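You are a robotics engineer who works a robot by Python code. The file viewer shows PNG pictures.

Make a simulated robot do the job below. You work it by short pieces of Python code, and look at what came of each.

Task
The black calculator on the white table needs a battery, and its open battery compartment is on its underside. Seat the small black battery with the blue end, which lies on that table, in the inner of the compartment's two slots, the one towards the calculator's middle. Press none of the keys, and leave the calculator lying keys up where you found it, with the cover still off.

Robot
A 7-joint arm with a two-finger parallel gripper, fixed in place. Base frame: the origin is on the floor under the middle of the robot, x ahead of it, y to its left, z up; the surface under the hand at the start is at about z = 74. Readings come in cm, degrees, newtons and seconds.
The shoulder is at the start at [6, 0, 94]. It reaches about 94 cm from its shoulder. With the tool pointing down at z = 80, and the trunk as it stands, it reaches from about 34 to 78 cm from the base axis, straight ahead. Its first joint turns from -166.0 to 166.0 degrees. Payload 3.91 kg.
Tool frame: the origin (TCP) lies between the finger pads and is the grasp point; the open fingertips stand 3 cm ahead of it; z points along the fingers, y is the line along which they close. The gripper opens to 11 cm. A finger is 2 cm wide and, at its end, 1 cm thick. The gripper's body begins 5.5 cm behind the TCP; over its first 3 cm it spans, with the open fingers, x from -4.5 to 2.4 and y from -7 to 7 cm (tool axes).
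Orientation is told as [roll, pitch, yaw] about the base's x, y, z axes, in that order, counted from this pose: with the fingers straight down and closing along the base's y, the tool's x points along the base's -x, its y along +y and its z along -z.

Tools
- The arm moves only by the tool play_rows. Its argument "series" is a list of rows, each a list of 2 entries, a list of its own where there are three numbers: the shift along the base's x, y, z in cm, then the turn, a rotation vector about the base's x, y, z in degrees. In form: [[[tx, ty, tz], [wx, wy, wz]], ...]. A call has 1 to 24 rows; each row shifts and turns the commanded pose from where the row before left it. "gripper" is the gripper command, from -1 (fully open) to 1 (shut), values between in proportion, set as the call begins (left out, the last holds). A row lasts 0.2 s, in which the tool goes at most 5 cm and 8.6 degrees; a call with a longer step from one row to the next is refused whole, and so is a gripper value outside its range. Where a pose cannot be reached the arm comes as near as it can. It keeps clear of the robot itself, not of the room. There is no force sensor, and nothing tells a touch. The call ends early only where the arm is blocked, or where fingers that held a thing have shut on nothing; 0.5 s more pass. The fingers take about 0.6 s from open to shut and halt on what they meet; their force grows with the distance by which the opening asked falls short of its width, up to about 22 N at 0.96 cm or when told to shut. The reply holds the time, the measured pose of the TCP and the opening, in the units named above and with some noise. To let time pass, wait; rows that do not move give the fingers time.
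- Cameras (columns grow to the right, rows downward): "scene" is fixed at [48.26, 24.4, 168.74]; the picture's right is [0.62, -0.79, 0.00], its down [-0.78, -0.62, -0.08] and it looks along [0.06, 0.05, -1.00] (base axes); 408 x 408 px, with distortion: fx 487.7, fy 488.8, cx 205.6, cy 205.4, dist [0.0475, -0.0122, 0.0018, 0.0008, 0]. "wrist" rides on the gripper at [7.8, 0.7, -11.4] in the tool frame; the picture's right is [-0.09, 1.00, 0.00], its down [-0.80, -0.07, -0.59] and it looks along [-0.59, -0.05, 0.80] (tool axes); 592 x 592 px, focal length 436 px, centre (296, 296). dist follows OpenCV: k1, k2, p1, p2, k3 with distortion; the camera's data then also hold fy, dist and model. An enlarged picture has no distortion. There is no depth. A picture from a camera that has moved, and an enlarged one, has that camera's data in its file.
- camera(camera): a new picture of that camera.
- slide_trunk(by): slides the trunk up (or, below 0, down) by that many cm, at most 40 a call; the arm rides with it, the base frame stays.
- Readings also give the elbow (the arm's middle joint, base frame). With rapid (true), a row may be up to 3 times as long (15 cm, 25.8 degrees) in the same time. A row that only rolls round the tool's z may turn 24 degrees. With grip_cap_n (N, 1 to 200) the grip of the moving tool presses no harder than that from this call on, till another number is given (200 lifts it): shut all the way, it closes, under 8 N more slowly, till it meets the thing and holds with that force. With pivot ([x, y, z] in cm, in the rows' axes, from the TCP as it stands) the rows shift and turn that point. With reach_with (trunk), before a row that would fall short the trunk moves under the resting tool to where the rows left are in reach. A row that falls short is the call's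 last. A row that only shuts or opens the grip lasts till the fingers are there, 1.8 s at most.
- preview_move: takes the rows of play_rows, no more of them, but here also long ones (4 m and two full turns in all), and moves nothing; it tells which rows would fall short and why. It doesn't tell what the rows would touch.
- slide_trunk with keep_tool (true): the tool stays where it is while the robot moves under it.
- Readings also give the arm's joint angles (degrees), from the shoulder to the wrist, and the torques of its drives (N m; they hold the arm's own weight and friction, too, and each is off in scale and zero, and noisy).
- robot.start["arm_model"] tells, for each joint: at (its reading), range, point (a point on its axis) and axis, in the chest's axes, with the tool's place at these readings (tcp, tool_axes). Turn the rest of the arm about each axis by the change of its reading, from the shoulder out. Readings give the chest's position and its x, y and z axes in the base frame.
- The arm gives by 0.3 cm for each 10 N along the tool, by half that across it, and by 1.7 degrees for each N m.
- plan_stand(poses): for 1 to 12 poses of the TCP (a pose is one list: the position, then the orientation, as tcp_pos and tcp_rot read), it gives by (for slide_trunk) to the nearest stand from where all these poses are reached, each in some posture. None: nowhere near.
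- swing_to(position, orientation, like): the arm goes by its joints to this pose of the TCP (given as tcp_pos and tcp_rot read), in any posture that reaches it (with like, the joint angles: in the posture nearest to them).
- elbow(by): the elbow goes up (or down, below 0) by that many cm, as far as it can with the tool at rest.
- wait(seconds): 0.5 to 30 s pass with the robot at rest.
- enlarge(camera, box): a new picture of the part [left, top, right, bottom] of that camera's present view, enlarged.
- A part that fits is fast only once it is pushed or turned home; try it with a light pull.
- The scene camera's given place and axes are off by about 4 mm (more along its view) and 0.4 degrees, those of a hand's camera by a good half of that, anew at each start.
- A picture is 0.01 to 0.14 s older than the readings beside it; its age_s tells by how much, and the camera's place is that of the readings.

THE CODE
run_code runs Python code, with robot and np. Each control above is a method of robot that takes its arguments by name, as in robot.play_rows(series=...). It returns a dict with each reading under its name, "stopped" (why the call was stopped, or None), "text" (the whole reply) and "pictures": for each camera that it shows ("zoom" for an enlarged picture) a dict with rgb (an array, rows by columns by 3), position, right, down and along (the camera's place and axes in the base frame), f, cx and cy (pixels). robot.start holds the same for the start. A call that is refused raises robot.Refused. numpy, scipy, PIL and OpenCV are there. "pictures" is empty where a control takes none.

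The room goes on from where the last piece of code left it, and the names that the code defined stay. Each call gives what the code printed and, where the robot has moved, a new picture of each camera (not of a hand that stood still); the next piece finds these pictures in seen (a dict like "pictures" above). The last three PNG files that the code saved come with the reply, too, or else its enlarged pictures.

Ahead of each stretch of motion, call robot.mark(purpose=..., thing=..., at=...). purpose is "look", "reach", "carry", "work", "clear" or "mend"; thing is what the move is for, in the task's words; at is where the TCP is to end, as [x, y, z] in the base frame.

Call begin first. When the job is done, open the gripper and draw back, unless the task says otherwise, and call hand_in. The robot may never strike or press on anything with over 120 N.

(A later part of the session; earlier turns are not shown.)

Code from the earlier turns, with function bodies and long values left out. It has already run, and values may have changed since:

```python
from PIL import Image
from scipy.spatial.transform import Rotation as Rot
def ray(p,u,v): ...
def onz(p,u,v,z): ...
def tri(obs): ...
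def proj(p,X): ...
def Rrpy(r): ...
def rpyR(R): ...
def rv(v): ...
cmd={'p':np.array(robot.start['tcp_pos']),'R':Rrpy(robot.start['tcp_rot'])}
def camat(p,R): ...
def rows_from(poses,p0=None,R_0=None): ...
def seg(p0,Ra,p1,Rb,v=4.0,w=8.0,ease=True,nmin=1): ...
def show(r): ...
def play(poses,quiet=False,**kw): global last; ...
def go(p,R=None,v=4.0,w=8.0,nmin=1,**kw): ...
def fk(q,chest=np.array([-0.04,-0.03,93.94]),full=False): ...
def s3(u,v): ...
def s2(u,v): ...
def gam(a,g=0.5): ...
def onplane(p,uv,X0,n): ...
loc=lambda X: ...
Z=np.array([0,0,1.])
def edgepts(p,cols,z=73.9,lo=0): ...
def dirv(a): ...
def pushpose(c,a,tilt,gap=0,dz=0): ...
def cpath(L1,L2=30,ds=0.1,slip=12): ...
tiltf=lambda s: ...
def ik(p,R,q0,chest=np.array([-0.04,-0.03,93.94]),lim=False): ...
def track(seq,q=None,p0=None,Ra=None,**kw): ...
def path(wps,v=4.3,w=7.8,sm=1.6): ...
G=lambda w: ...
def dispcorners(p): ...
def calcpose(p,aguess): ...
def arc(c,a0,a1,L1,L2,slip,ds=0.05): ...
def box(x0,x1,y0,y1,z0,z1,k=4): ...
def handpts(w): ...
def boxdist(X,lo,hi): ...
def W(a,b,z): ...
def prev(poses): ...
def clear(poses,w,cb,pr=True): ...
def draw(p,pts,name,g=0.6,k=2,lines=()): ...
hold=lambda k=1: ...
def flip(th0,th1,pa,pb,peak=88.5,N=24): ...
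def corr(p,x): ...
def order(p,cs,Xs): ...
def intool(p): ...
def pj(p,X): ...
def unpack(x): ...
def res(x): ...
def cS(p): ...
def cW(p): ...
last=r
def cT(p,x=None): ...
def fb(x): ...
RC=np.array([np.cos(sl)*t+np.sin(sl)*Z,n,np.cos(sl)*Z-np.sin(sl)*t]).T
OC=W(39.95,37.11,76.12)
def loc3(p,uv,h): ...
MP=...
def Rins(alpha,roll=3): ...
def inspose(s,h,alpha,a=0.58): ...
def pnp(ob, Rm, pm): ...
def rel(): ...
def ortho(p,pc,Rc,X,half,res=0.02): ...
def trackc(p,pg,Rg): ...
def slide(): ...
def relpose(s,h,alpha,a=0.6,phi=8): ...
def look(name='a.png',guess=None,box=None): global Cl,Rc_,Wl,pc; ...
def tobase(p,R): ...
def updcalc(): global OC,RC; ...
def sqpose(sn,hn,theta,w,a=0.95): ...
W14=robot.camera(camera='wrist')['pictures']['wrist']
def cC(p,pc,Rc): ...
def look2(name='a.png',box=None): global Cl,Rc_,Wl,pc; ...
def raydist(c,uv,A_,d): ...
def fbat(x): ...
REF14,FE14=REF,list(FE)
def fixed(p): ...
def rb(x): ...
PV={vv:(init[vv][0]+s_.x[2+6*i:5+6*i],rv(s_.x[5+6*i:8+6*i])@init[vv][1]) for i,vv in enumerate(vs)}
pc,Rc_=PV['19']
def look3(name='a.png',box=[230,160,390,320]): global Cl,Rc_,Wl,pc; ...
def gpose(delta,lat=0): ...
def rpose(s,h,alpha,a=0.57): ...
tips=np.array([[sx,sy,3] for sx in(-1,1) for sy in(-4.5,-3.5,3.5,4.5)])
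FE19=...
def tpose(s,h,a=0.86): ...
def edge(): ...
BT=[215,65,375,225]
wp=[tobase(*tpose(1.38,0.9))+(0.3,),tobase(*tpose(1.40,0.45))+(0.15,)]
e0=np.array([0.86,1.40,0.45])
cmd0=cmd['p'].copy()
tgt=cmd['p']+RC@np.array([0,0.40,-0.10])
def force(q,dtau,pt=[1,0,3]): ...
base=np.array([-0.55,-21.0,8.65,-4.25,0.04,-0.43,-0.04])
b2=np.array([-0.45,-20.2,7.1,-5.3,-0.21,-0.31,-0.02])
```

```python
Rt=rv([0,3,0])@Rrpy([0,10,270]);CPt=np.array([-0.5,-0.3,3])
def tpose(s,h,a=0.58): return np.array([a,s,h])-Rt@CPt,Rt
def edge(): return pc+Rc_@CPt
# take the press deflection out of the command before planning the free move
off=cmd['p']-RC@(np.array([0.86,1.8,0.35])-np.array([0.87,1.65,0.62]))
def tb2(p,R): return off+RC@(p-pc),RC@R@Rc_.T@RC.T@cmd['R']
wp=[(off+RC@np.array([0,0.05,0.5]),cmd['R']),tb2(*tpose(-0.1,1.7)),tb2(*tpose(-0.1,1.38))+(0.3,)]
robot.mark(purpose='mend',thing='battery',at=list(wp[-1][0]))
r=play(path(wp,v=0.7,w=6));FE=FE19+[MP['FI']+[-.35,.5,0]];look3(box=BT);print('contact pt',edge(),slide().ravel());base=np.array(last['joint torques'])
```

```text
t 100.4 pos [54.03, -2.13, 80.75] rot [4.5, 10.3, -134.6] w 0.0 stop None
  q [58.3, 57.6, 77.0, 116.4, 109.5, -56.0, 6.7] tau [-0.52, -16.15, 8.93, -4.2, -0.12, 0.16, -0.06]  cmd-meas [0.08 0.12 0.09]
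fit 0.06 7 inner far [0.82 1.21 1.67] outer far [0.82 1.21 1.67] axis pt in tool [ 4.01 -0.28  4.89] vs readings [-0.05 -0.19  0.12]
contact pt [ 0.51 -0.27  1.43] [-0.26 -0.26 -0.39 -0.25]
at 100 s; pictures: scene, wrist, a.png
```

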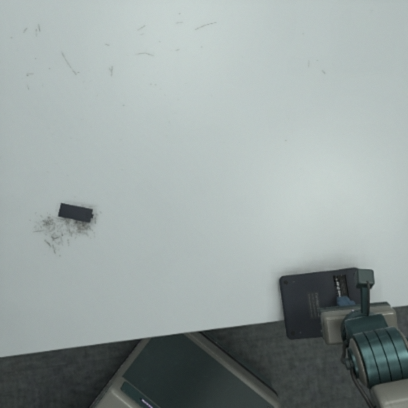

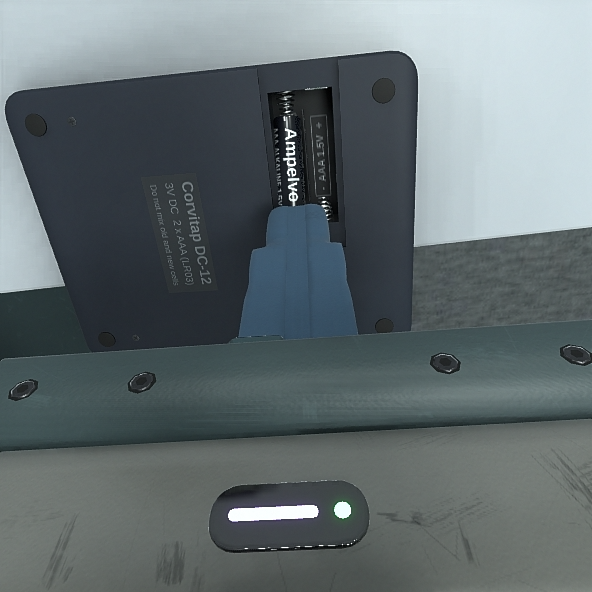

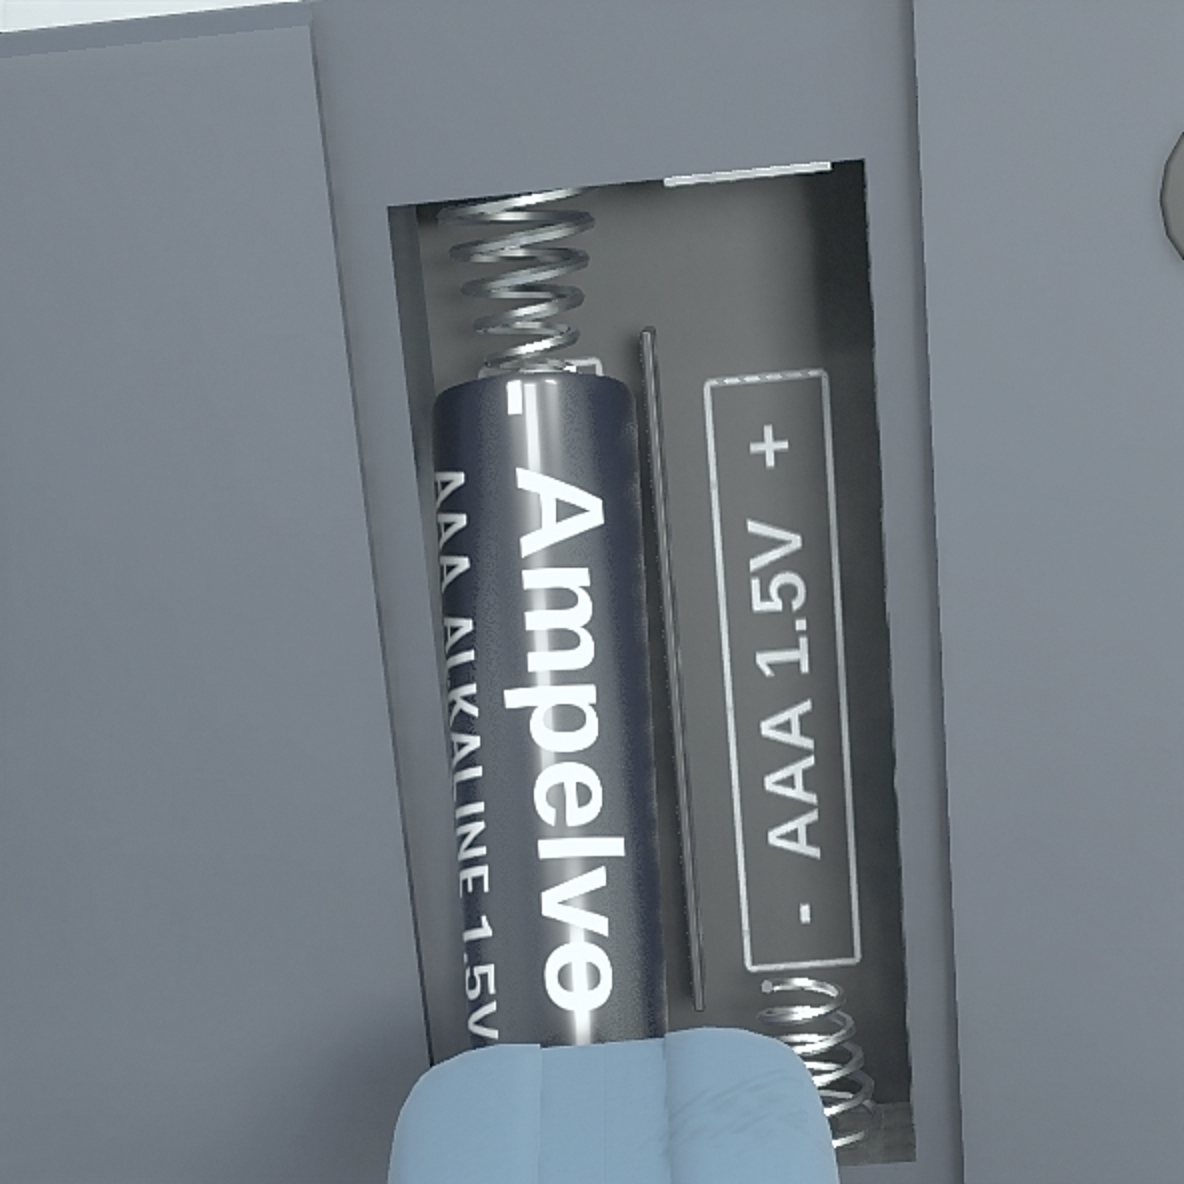

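```python
e0=edge();cmd0=cmd['p'].copy()
def step(e,v=0.1,name='a.png'):
    tgt=cmd0+RC@(np.array(e)-e0)
    robot.mark(purpose='work',thing='battery',at=list(tgt))
    go(tgt,v=v);look3(name,box=BT);print('contact pt',edge(),'cmd',e,'slid',slide().ravel(),'F',force(last['joint angles'],np.array(last['joint torques'])-base,CPt)[0])
step([0.58,-0.08,0.98],0.15)
```

```text
t 101.7 pos [54.15, -2.14, 80.54] rot [4.6, 10.2, -134.6] w 0.0 stop None
  q [57.8, 57.8, 76.5, 116.0, 109.3, -55.9, 6.8] tau [-1.4, -14.83, 7.5, -3.88, -0.23, 0.33, -0.01]  cmd-meas [ 0.18  0.17 -0.14]
fit 0.06 7 inner far [0.86 1.31 1.41] outer far [0.86 1.31 1.41] axis pt in tool [ 3.95 -0.34  4.62] vs readings [-0.08 -0.17  0.08]
contact pt [ 0.54 -0.17  1.17] cmd [0.58, -0.08, 0.98] slid [-0.28 -0.25 -0.36 -0.24] F [ 0.02  1.8  -5.55]
at 102 s; pictures: scene, wrist, a.png
```

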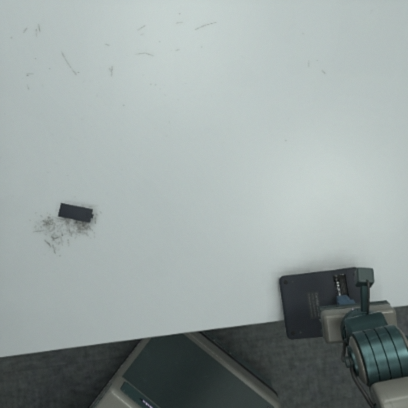

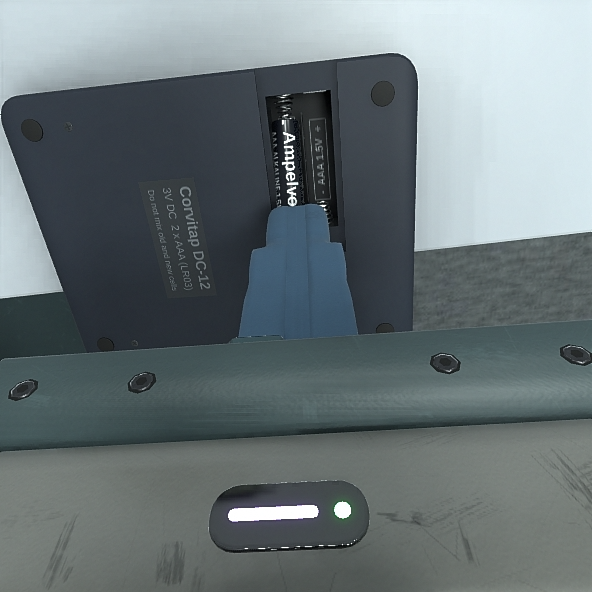

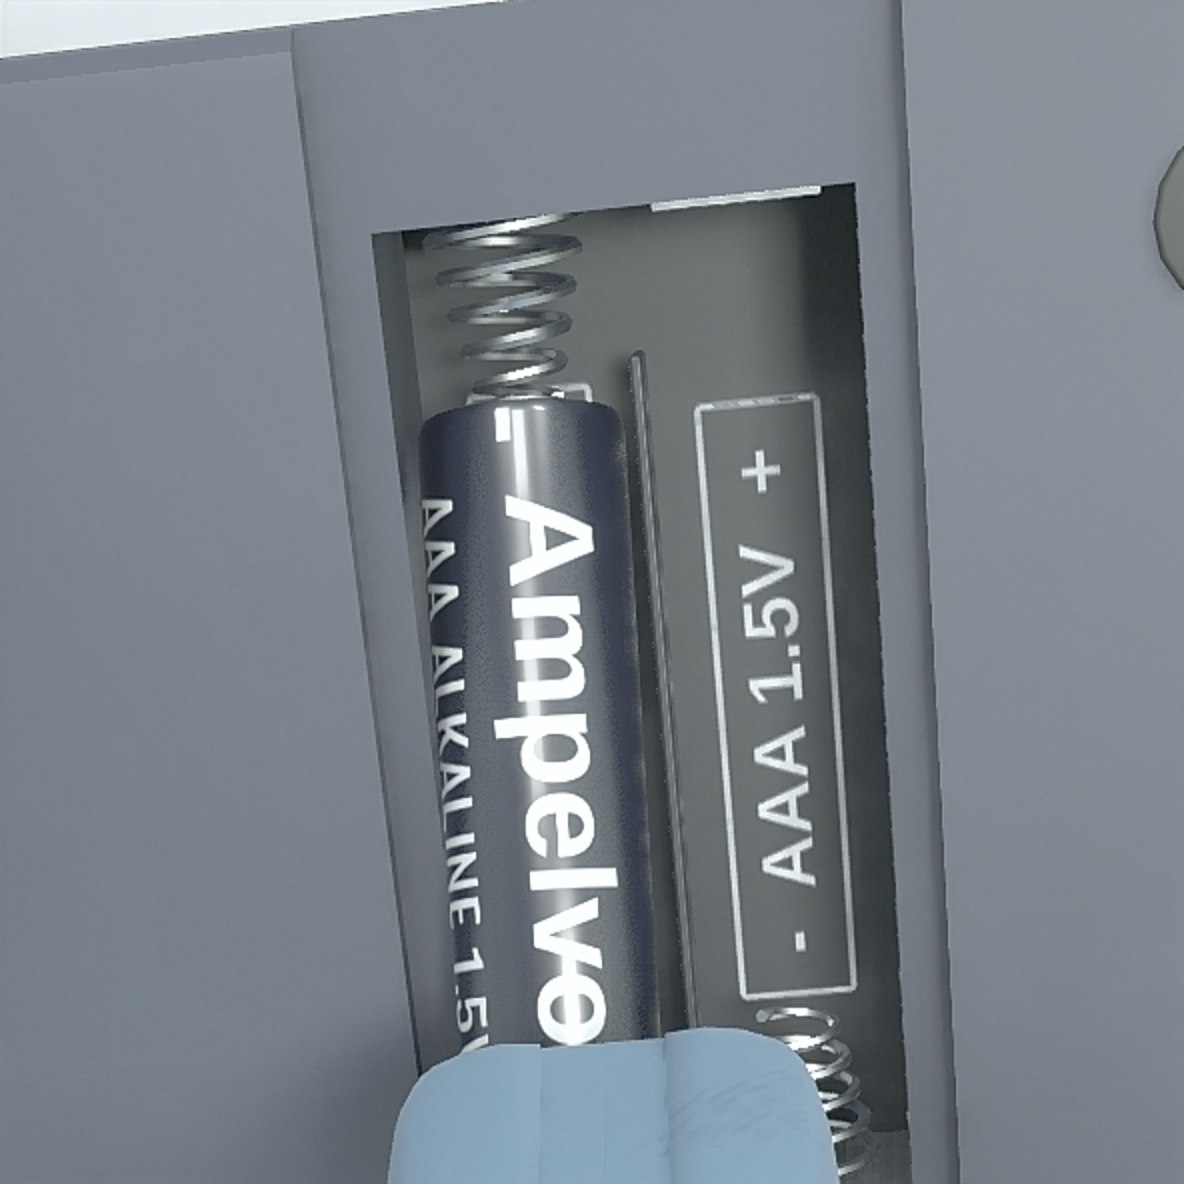

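```python
step([0.58,0.14,0.92],0.08)
```

```text
t 103.0 pos [54.54, -1.88, 80.47] rot [4.5, 10.2, -134.7] w 0.0 stop None
  q [57.7, 58.3, 77.0, 115.5, 109.2, -56.7, 6.8] tau [-1.42, -15.13, 7.3, -3.94, -0.37, 0.44, 0.04]  cmd-meas [-0.05  0.06 -0.13]
fit 0.34 8 inner far [0.91 1.36 1.45] outer far [0.91 1.36 1.45] axis pt in tool [ 3.9  -0.45  4.66] vs readings [-0.13 -0.59  0.2 ]
contact pt [ 0.57 -0.12  1.21] cmd [0.58, 0.14, 0.92] slid [-0.28 -0.21 -0.22 -0.2 ] F [ 0.55  2.38 -6.12]
at 103 s; pictures: scene, wrist, a.png
```

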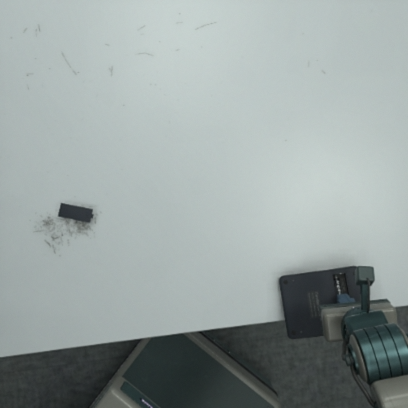

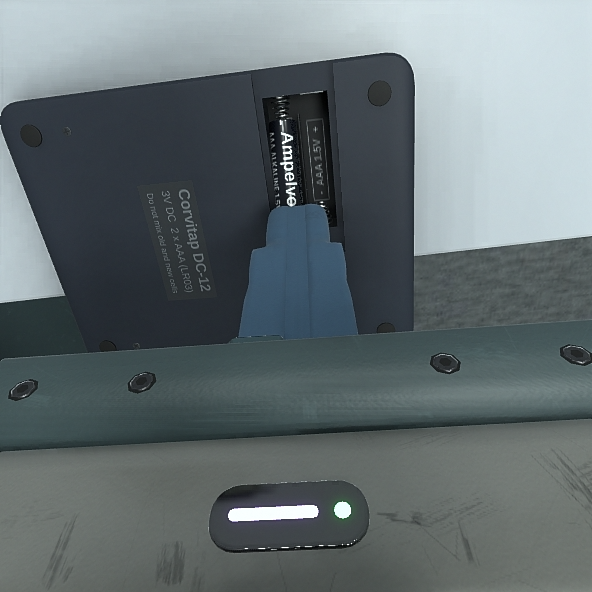

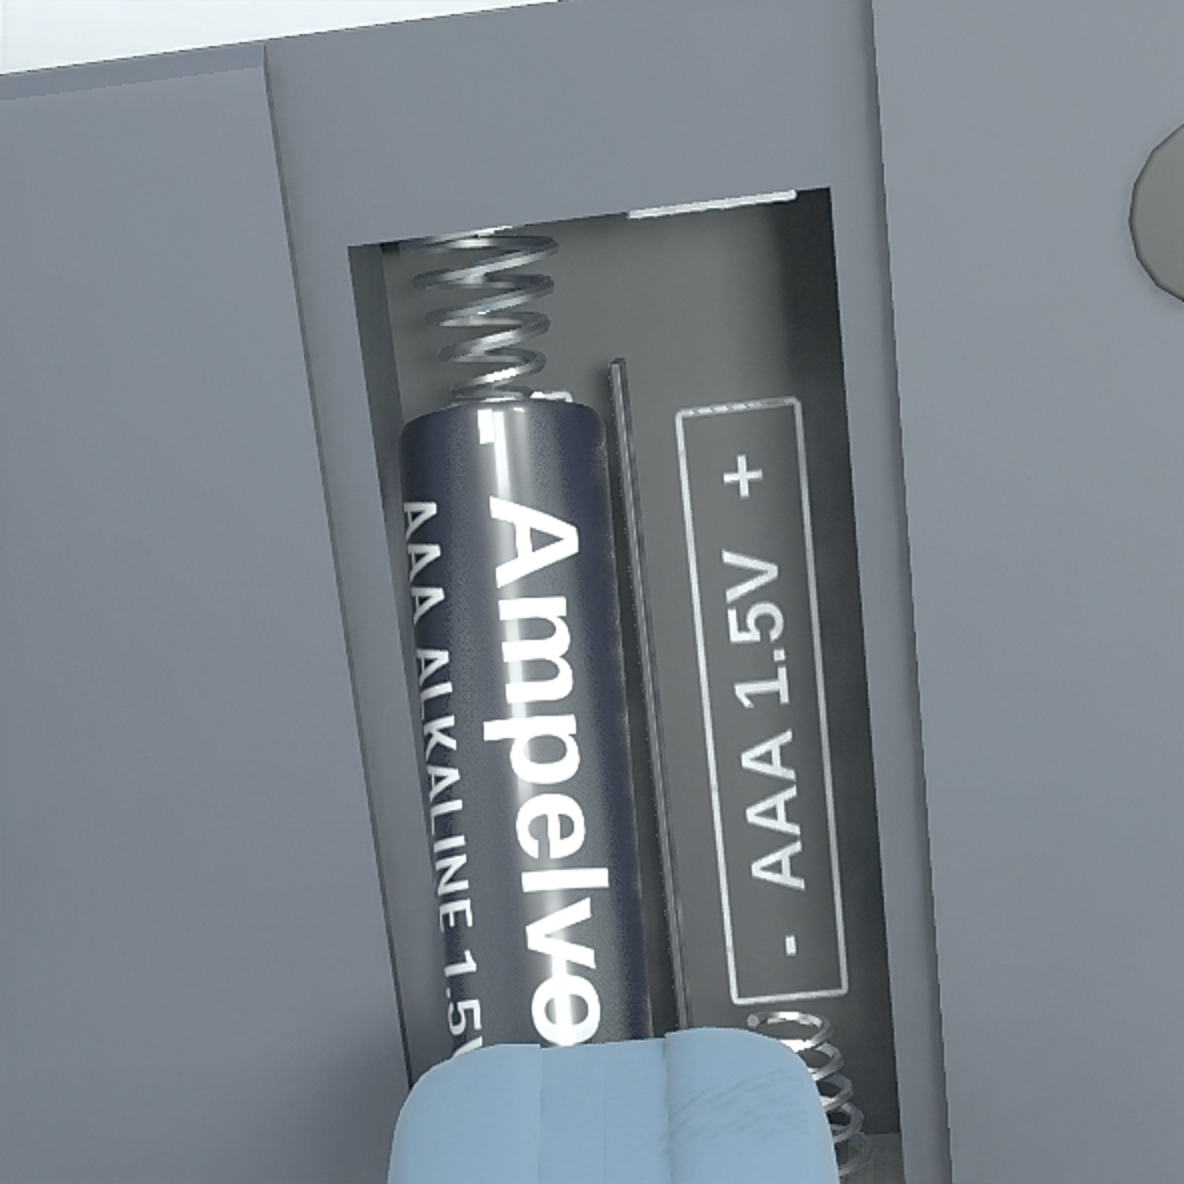

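```python
print(np.round(slide().ravel(),3).tolist())
step([0.58,0.24,0.78],0.08);print(np.round(slide().ravel(),3).tolist())
```

```text
[-0.279, -0.206, -0.221, -0.198]
t 104.0 pos [54.48, -1.91, 80.53] rot [4.5, 10.3, -134.7] w 0.0 stop None
  q [57.5, 58.4, 76.9, 115.4, 109.2, -56.7, 6.7] tau [-1.84, -14.74, 6.85, -3.54, -0.27, 0.59, 0.07]  cmd-meas [ 0.1   0.15 -0.33]
fit 0.07 7 inner far [0.95 1.34 1.41] outer far [0.95 1.34 1.41] axis pt in tool [ 3.91 -0.49  4.61] vs readings [-0.08 -0.53  0.09]
contact pt [ 0.6  -0.13  1.17] cmd [0.58, 0.24, 0.78] slid [-0.28 -0.19 -0.18 -0.18] F [-0.11  3.22 -7.98]
[-0.284, -0.193, -0.184, -0.179]
at 104 s; pictures: scene, wrist, a.png
```

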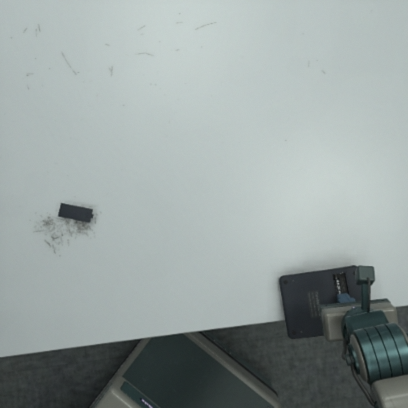

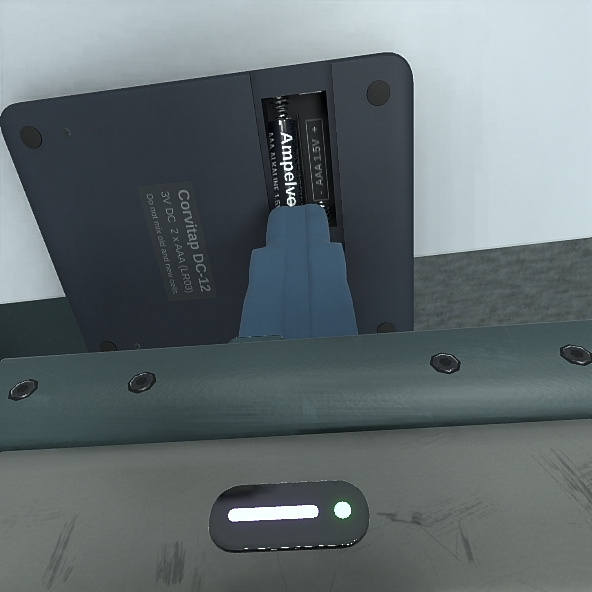

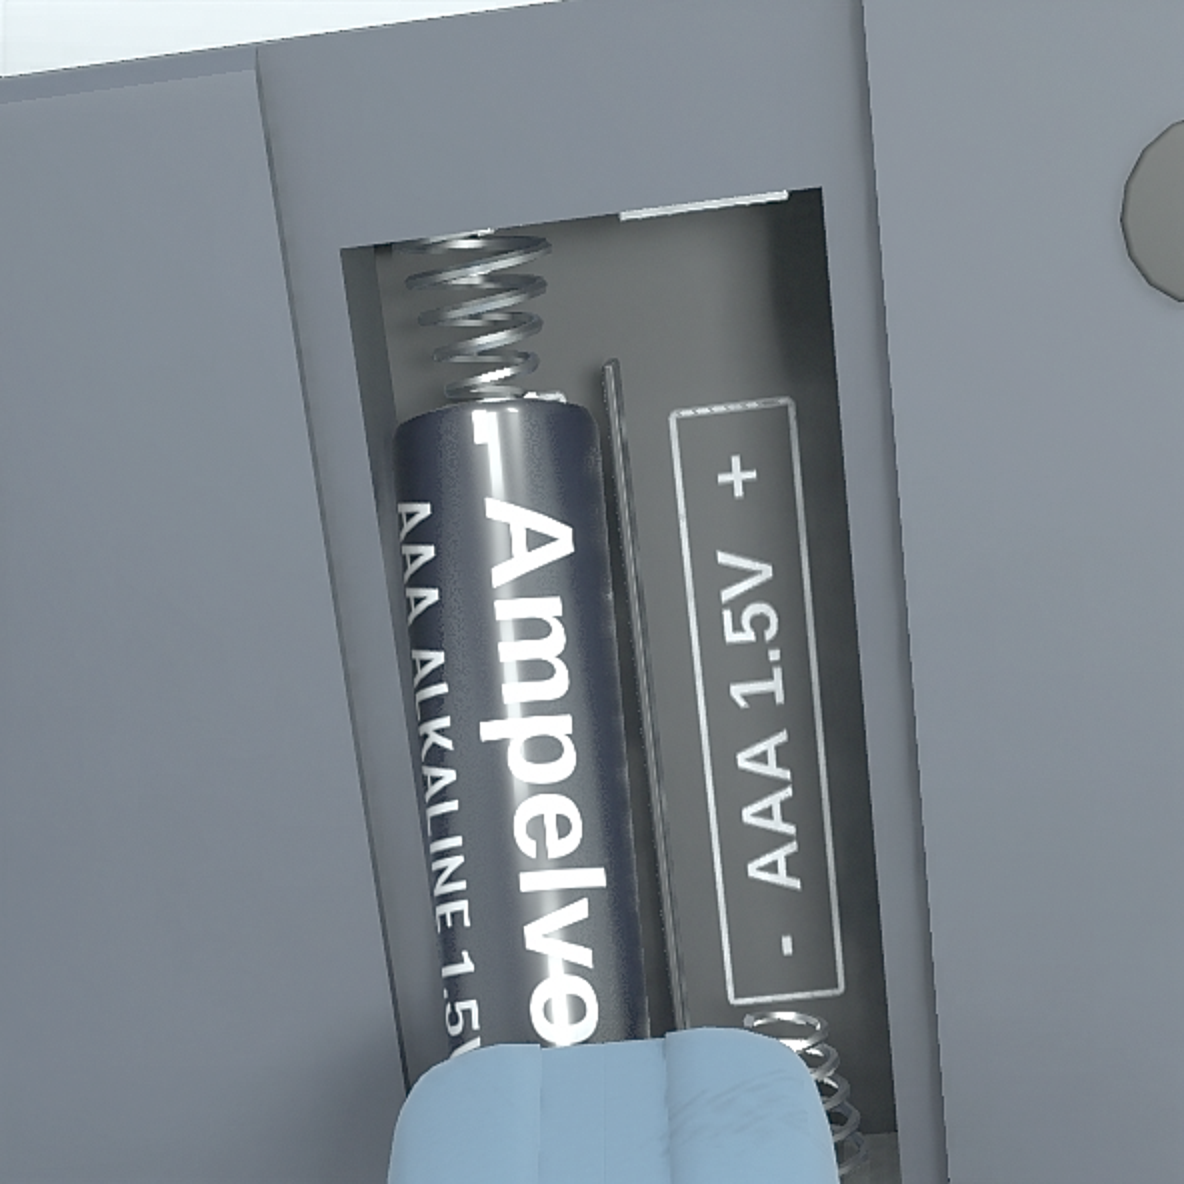

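```python
off=cmd0+RC@(np.array([0.58,0.08,1.17])-e0)
updcalc()
hv=tb2(*sqpose(-0.72,1.6,12,7.0,a=1.0))
robot.mark(purpose='mend',thing='battery',at=list(hv[0]))
up=off+RC@np.array([0,0.2,1.4]);rr=Rot.from_matrix(hv[1]@cmd['R'].T).as_rotvec(degrees=True)
r=play(path([(off,cmd['R'],0.3),(up,cmd['R'],1.0)],sm=1),quiet=True)
pa=path([((up+hv[0])/2+0.6*Z,rv(rr/2)@cmd['R']),hv],w=8.4,sm=1.2);hh=[]
for p_,R_ in pa:
    X=((tips@R_.T+p_)-OC)@RC;hh.append(X[X[:,1]<5.95,2].min())
print(np.array(hh))
if min(hh)>0.4:
    r=play(pa,gripper=G(7.0))
    REF=(W14,)+PV['14'];FE=[MP['footFO'],MP['footNO']]+FE14[2:]
    look2(box=[200,140,410,350])
```

```text
calc rot change [ 0.3  -0.46  1.59]
OC [39.63 37.07 76.24]
[2.28 2.29 2.32 2.36 2.36 2.22 1.96 1.6  1.25 1.01 0.66 1.73 1.68]
t 108.3 pos [56.66, 0.54, 80.12] rot [11.6, 7.6, 135.7] w 6.95 stop None
  q [32.7, 50.2, 56.8, 100.7, 122.0, -69.4, 92.4] tau [-0.71, -20.11, 6.92, -5.57, -0.17, -0.38, -0.01]  cmd-meas [0.18 0.14 0.1 ]
fit 0.14 9 near [ 0.98 -0.73  1.52] far [0.94 6.07 0.1 ] rpy [  11.79   -0.06 -179.65] vs readings [ 0.08  0.16 -0.04]
at 108 s; pictures: scene, wrist, a.png
```

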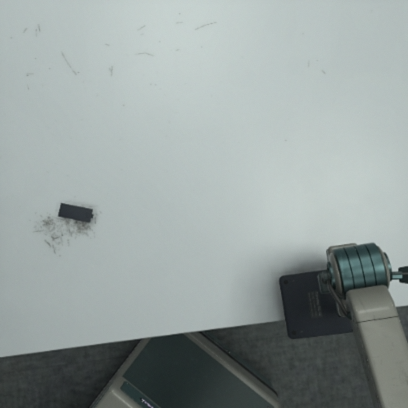

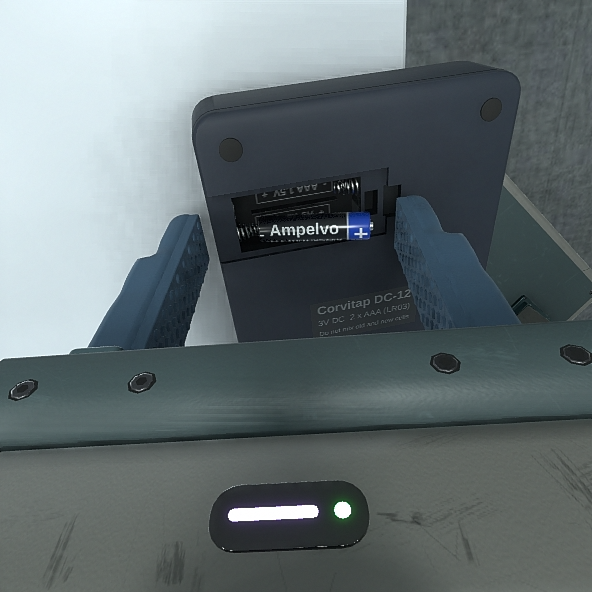

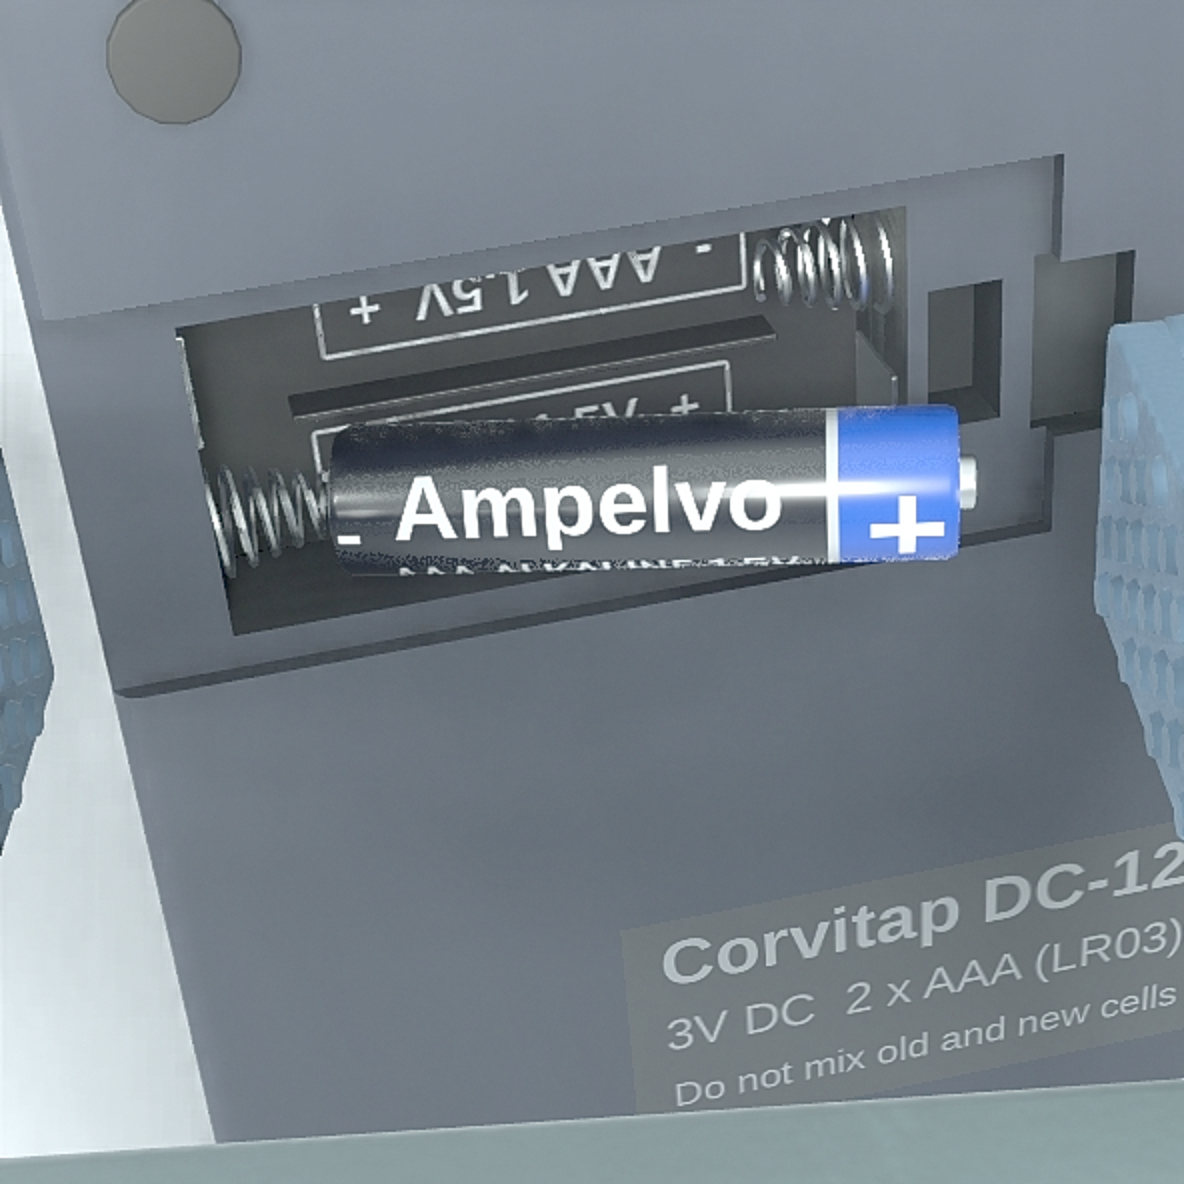

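```python
updcalc();BZ=[200,140,410,350]
tg=tobase(*sqpose(-0.36,0.40,12,6.28,a=1.0))
robot.mark(purpose='reach',thing='battery',at=list(tg[0]))
r=go(*tg,v=0.4,quiet=True);r=play(hold(2),gripper=G(6.45));look2(box=BZ)
```

```text
calc rot change [-0.08  0.08 -0.58]
OC [39.51 36.91 76.27]
t 110.1 pos [56.98, 0.63, 79.15] rot [11.7, 7.7, 135.4] w 6.47 stop None
  q [32.1, 51.2, 55.8, 100.6, 121.4, -68.7, 93.2] tau [-0.5, -19.58, 7.17, -5.13, -0.22, -0.3, 0.0]  cmd-meas [ 0.03 -0.04  0.02]
fit 0.06 8 near [ 0.92 -0.46  0.43] far [ 0.97  5.86 -0.93] rpy [ 12.15   0.03 179.53] vs readings [-0.05 -0.23 -0.08]
at 110 s; pictures: scene, wrist, a.png
```

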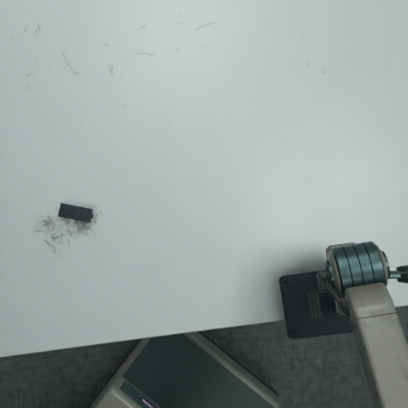

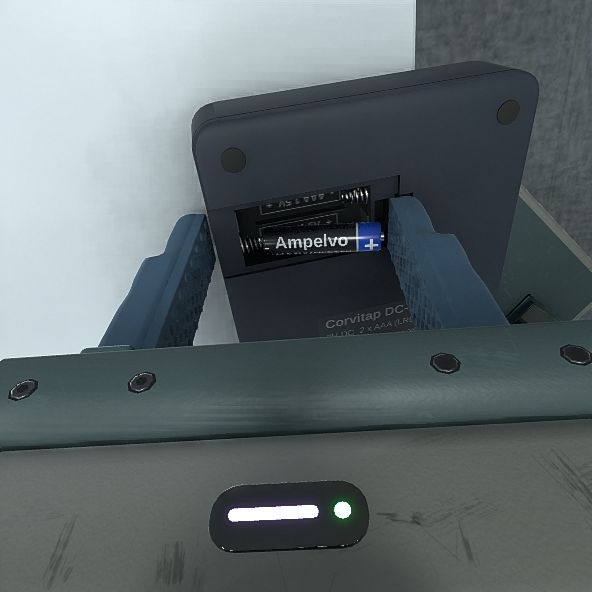

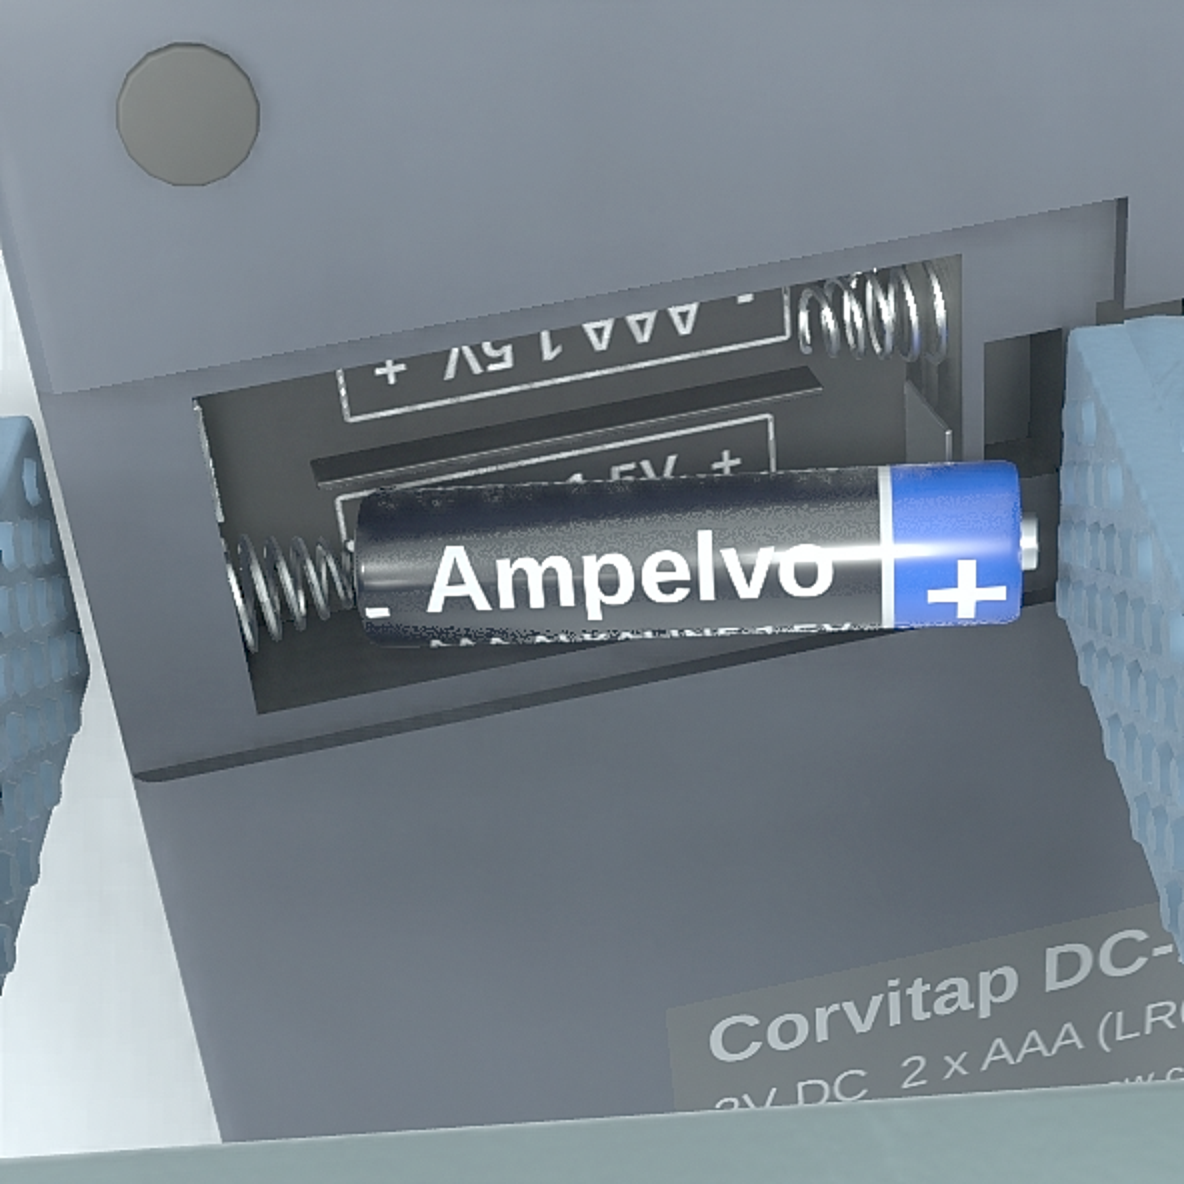

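```python
def ends():
    global EA,EB
    EA=robot.enlarge(camera='wrist',box=[220,190,320,290])['pictures']['zoom'];EB=robot.enlarge(camera='wrist',box=[325,185,425,285])['pictures']['zoom']
    Image.fromarray(np.hstack([gam(EA['rgb'],.6),gam(EB['rgb'],.6)])).resize((1776,888),Image.BICUBIC).save('e.png')
ends();import shutil;shutil.copy('e.png','d.png');Vfree=(pc.copy(),Rc_.copy())
robot.mark(purpose='work',thing='battery',at=list(cmd['p']))
r=play(hold(2),gripper=G(6.12));look2(box=BZ);ends()
```

```text
t 110.7 pos [56.99, 0.63, 79.15] rot [11.7, 7.7, 135.4] w 6.22 stop None
  q [32.1, 51.2, 55.8, 100.6, 121.3, -68.7, 93.1] tau [-0.72, -19.33, 7.01, -5.33, -0.16, -0.29, 0.0]  cmd-meas [ 0.02 -0.04  0.02]
fit 0.05 8 near [ 0.95 -0.27  0.4 ] far [ 0.96  5.81 -0.9 ] rpy [ 12.09   0.05 179.87] vs readings [-0.05 -0.17 -0.08]
at 111 s; pictures: scene, wrist, d.png, a.png, e.png
```

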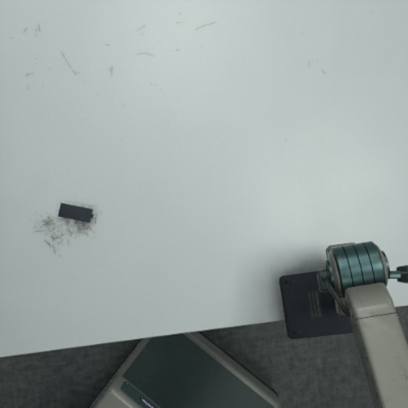

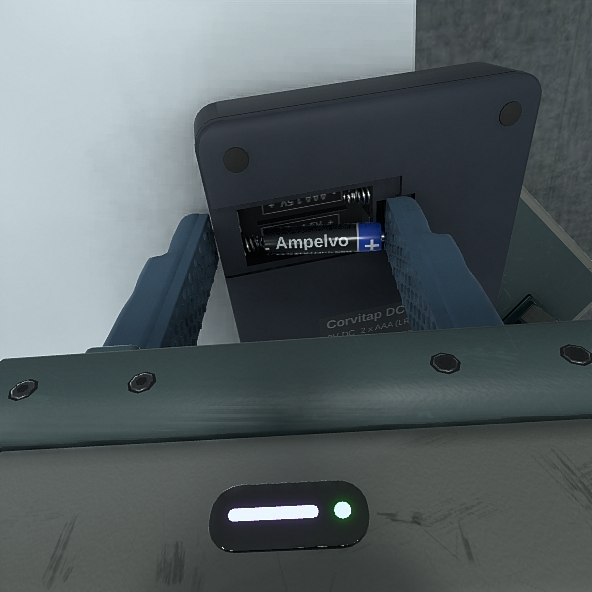

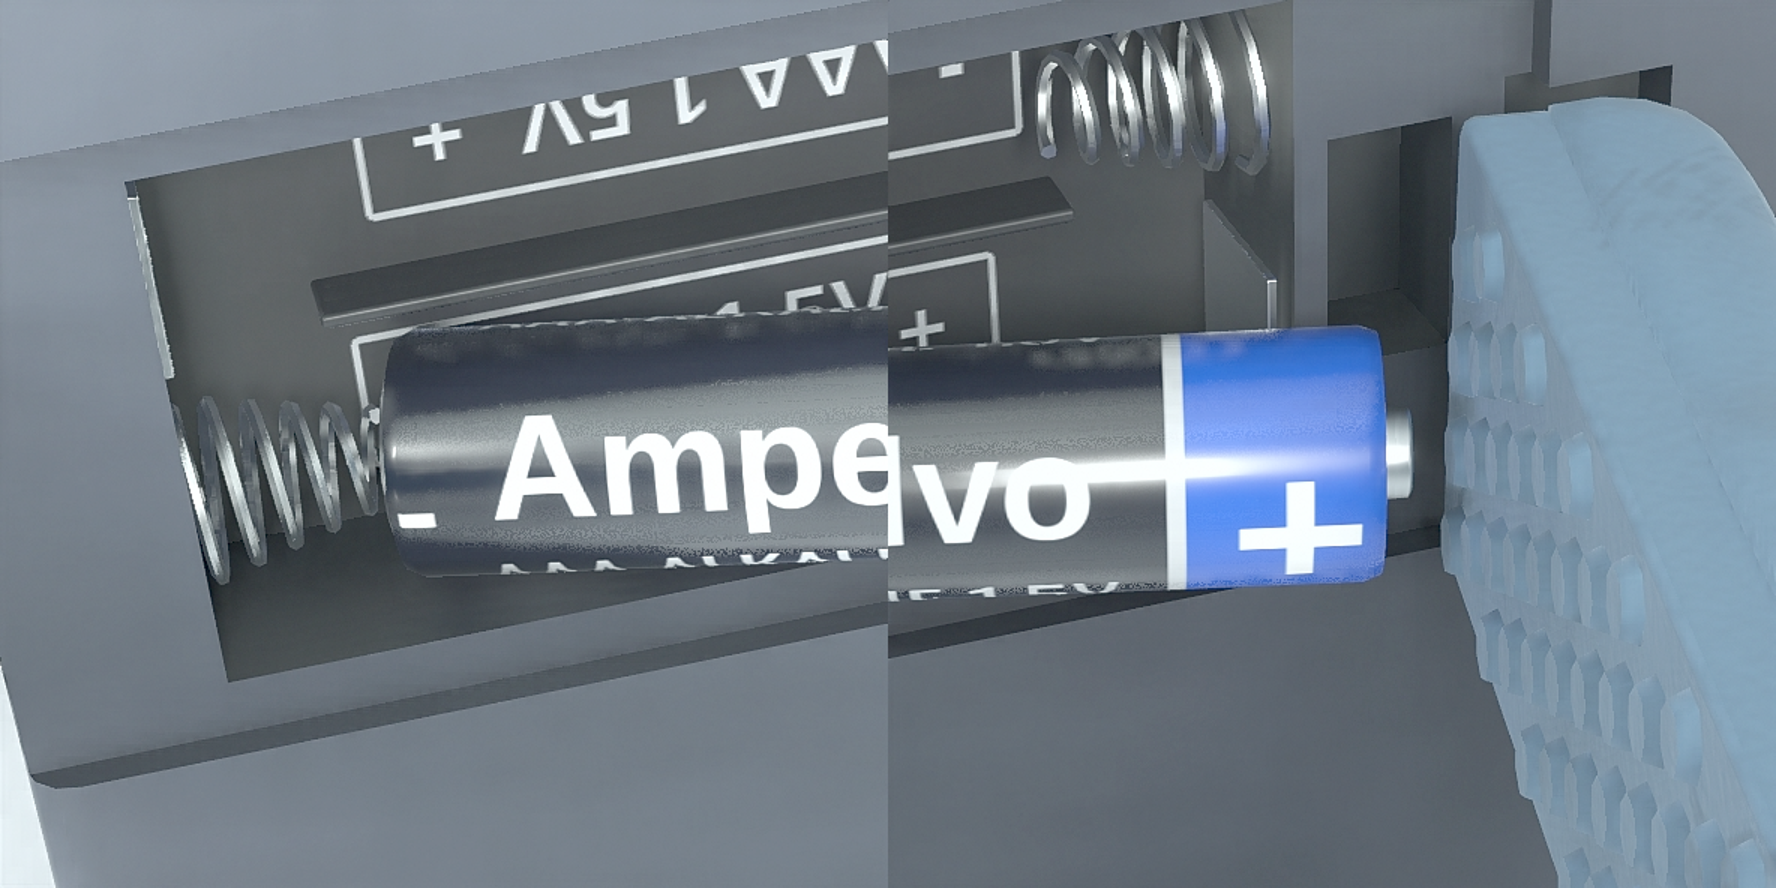

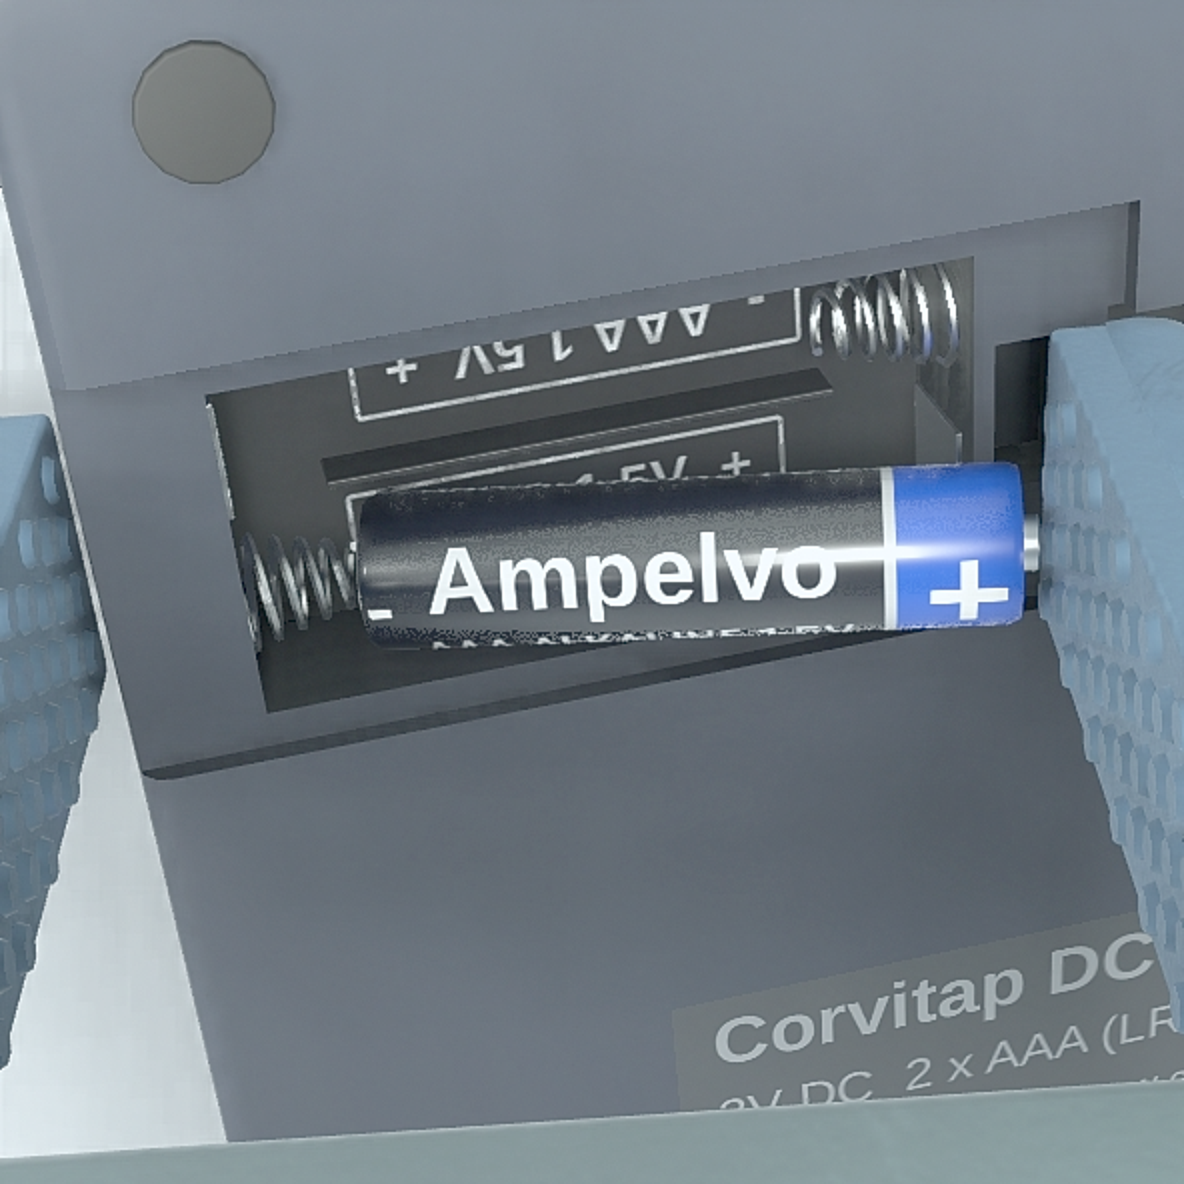

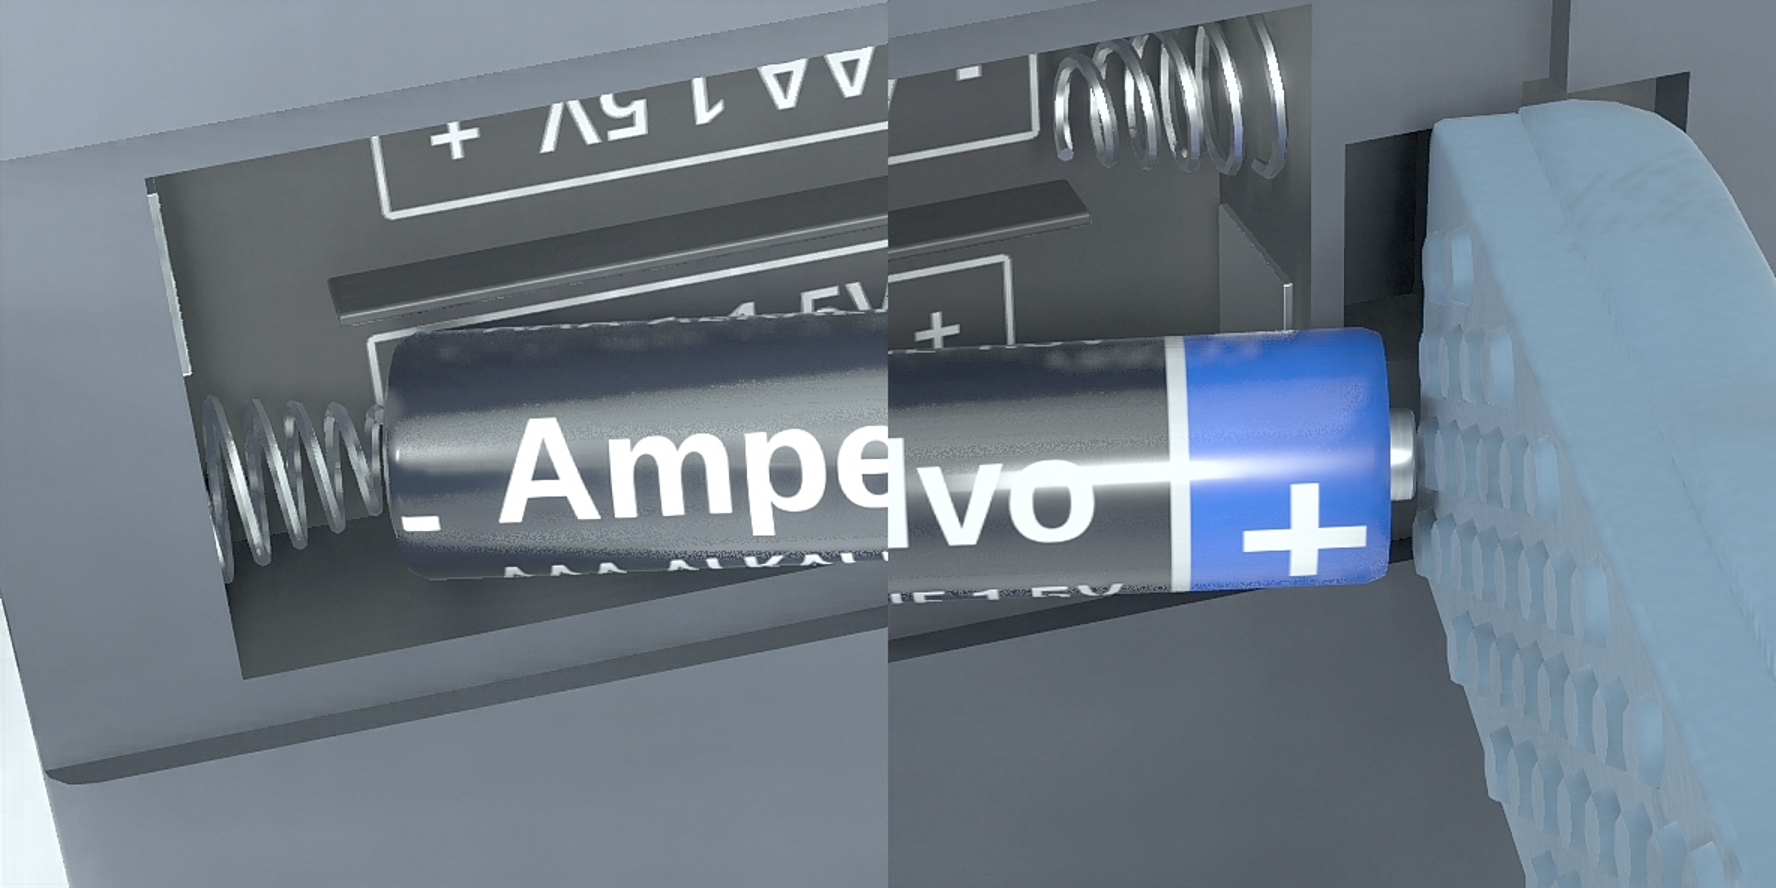

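```python
import inspect
look2('a.png',BZ);ends()
draw(Wl,[],'w.png',2)
```

```text
fit 0.05 8 near [ 0.95 -0.27  0.4 ] far [ 0.97  5.81 -0.9 ] rpy [ 12.09   0.05 179.87] vs readings [-0.05 -0.17 -0.07]
at 111 s; pictures: a.png, e.png, w.png
```

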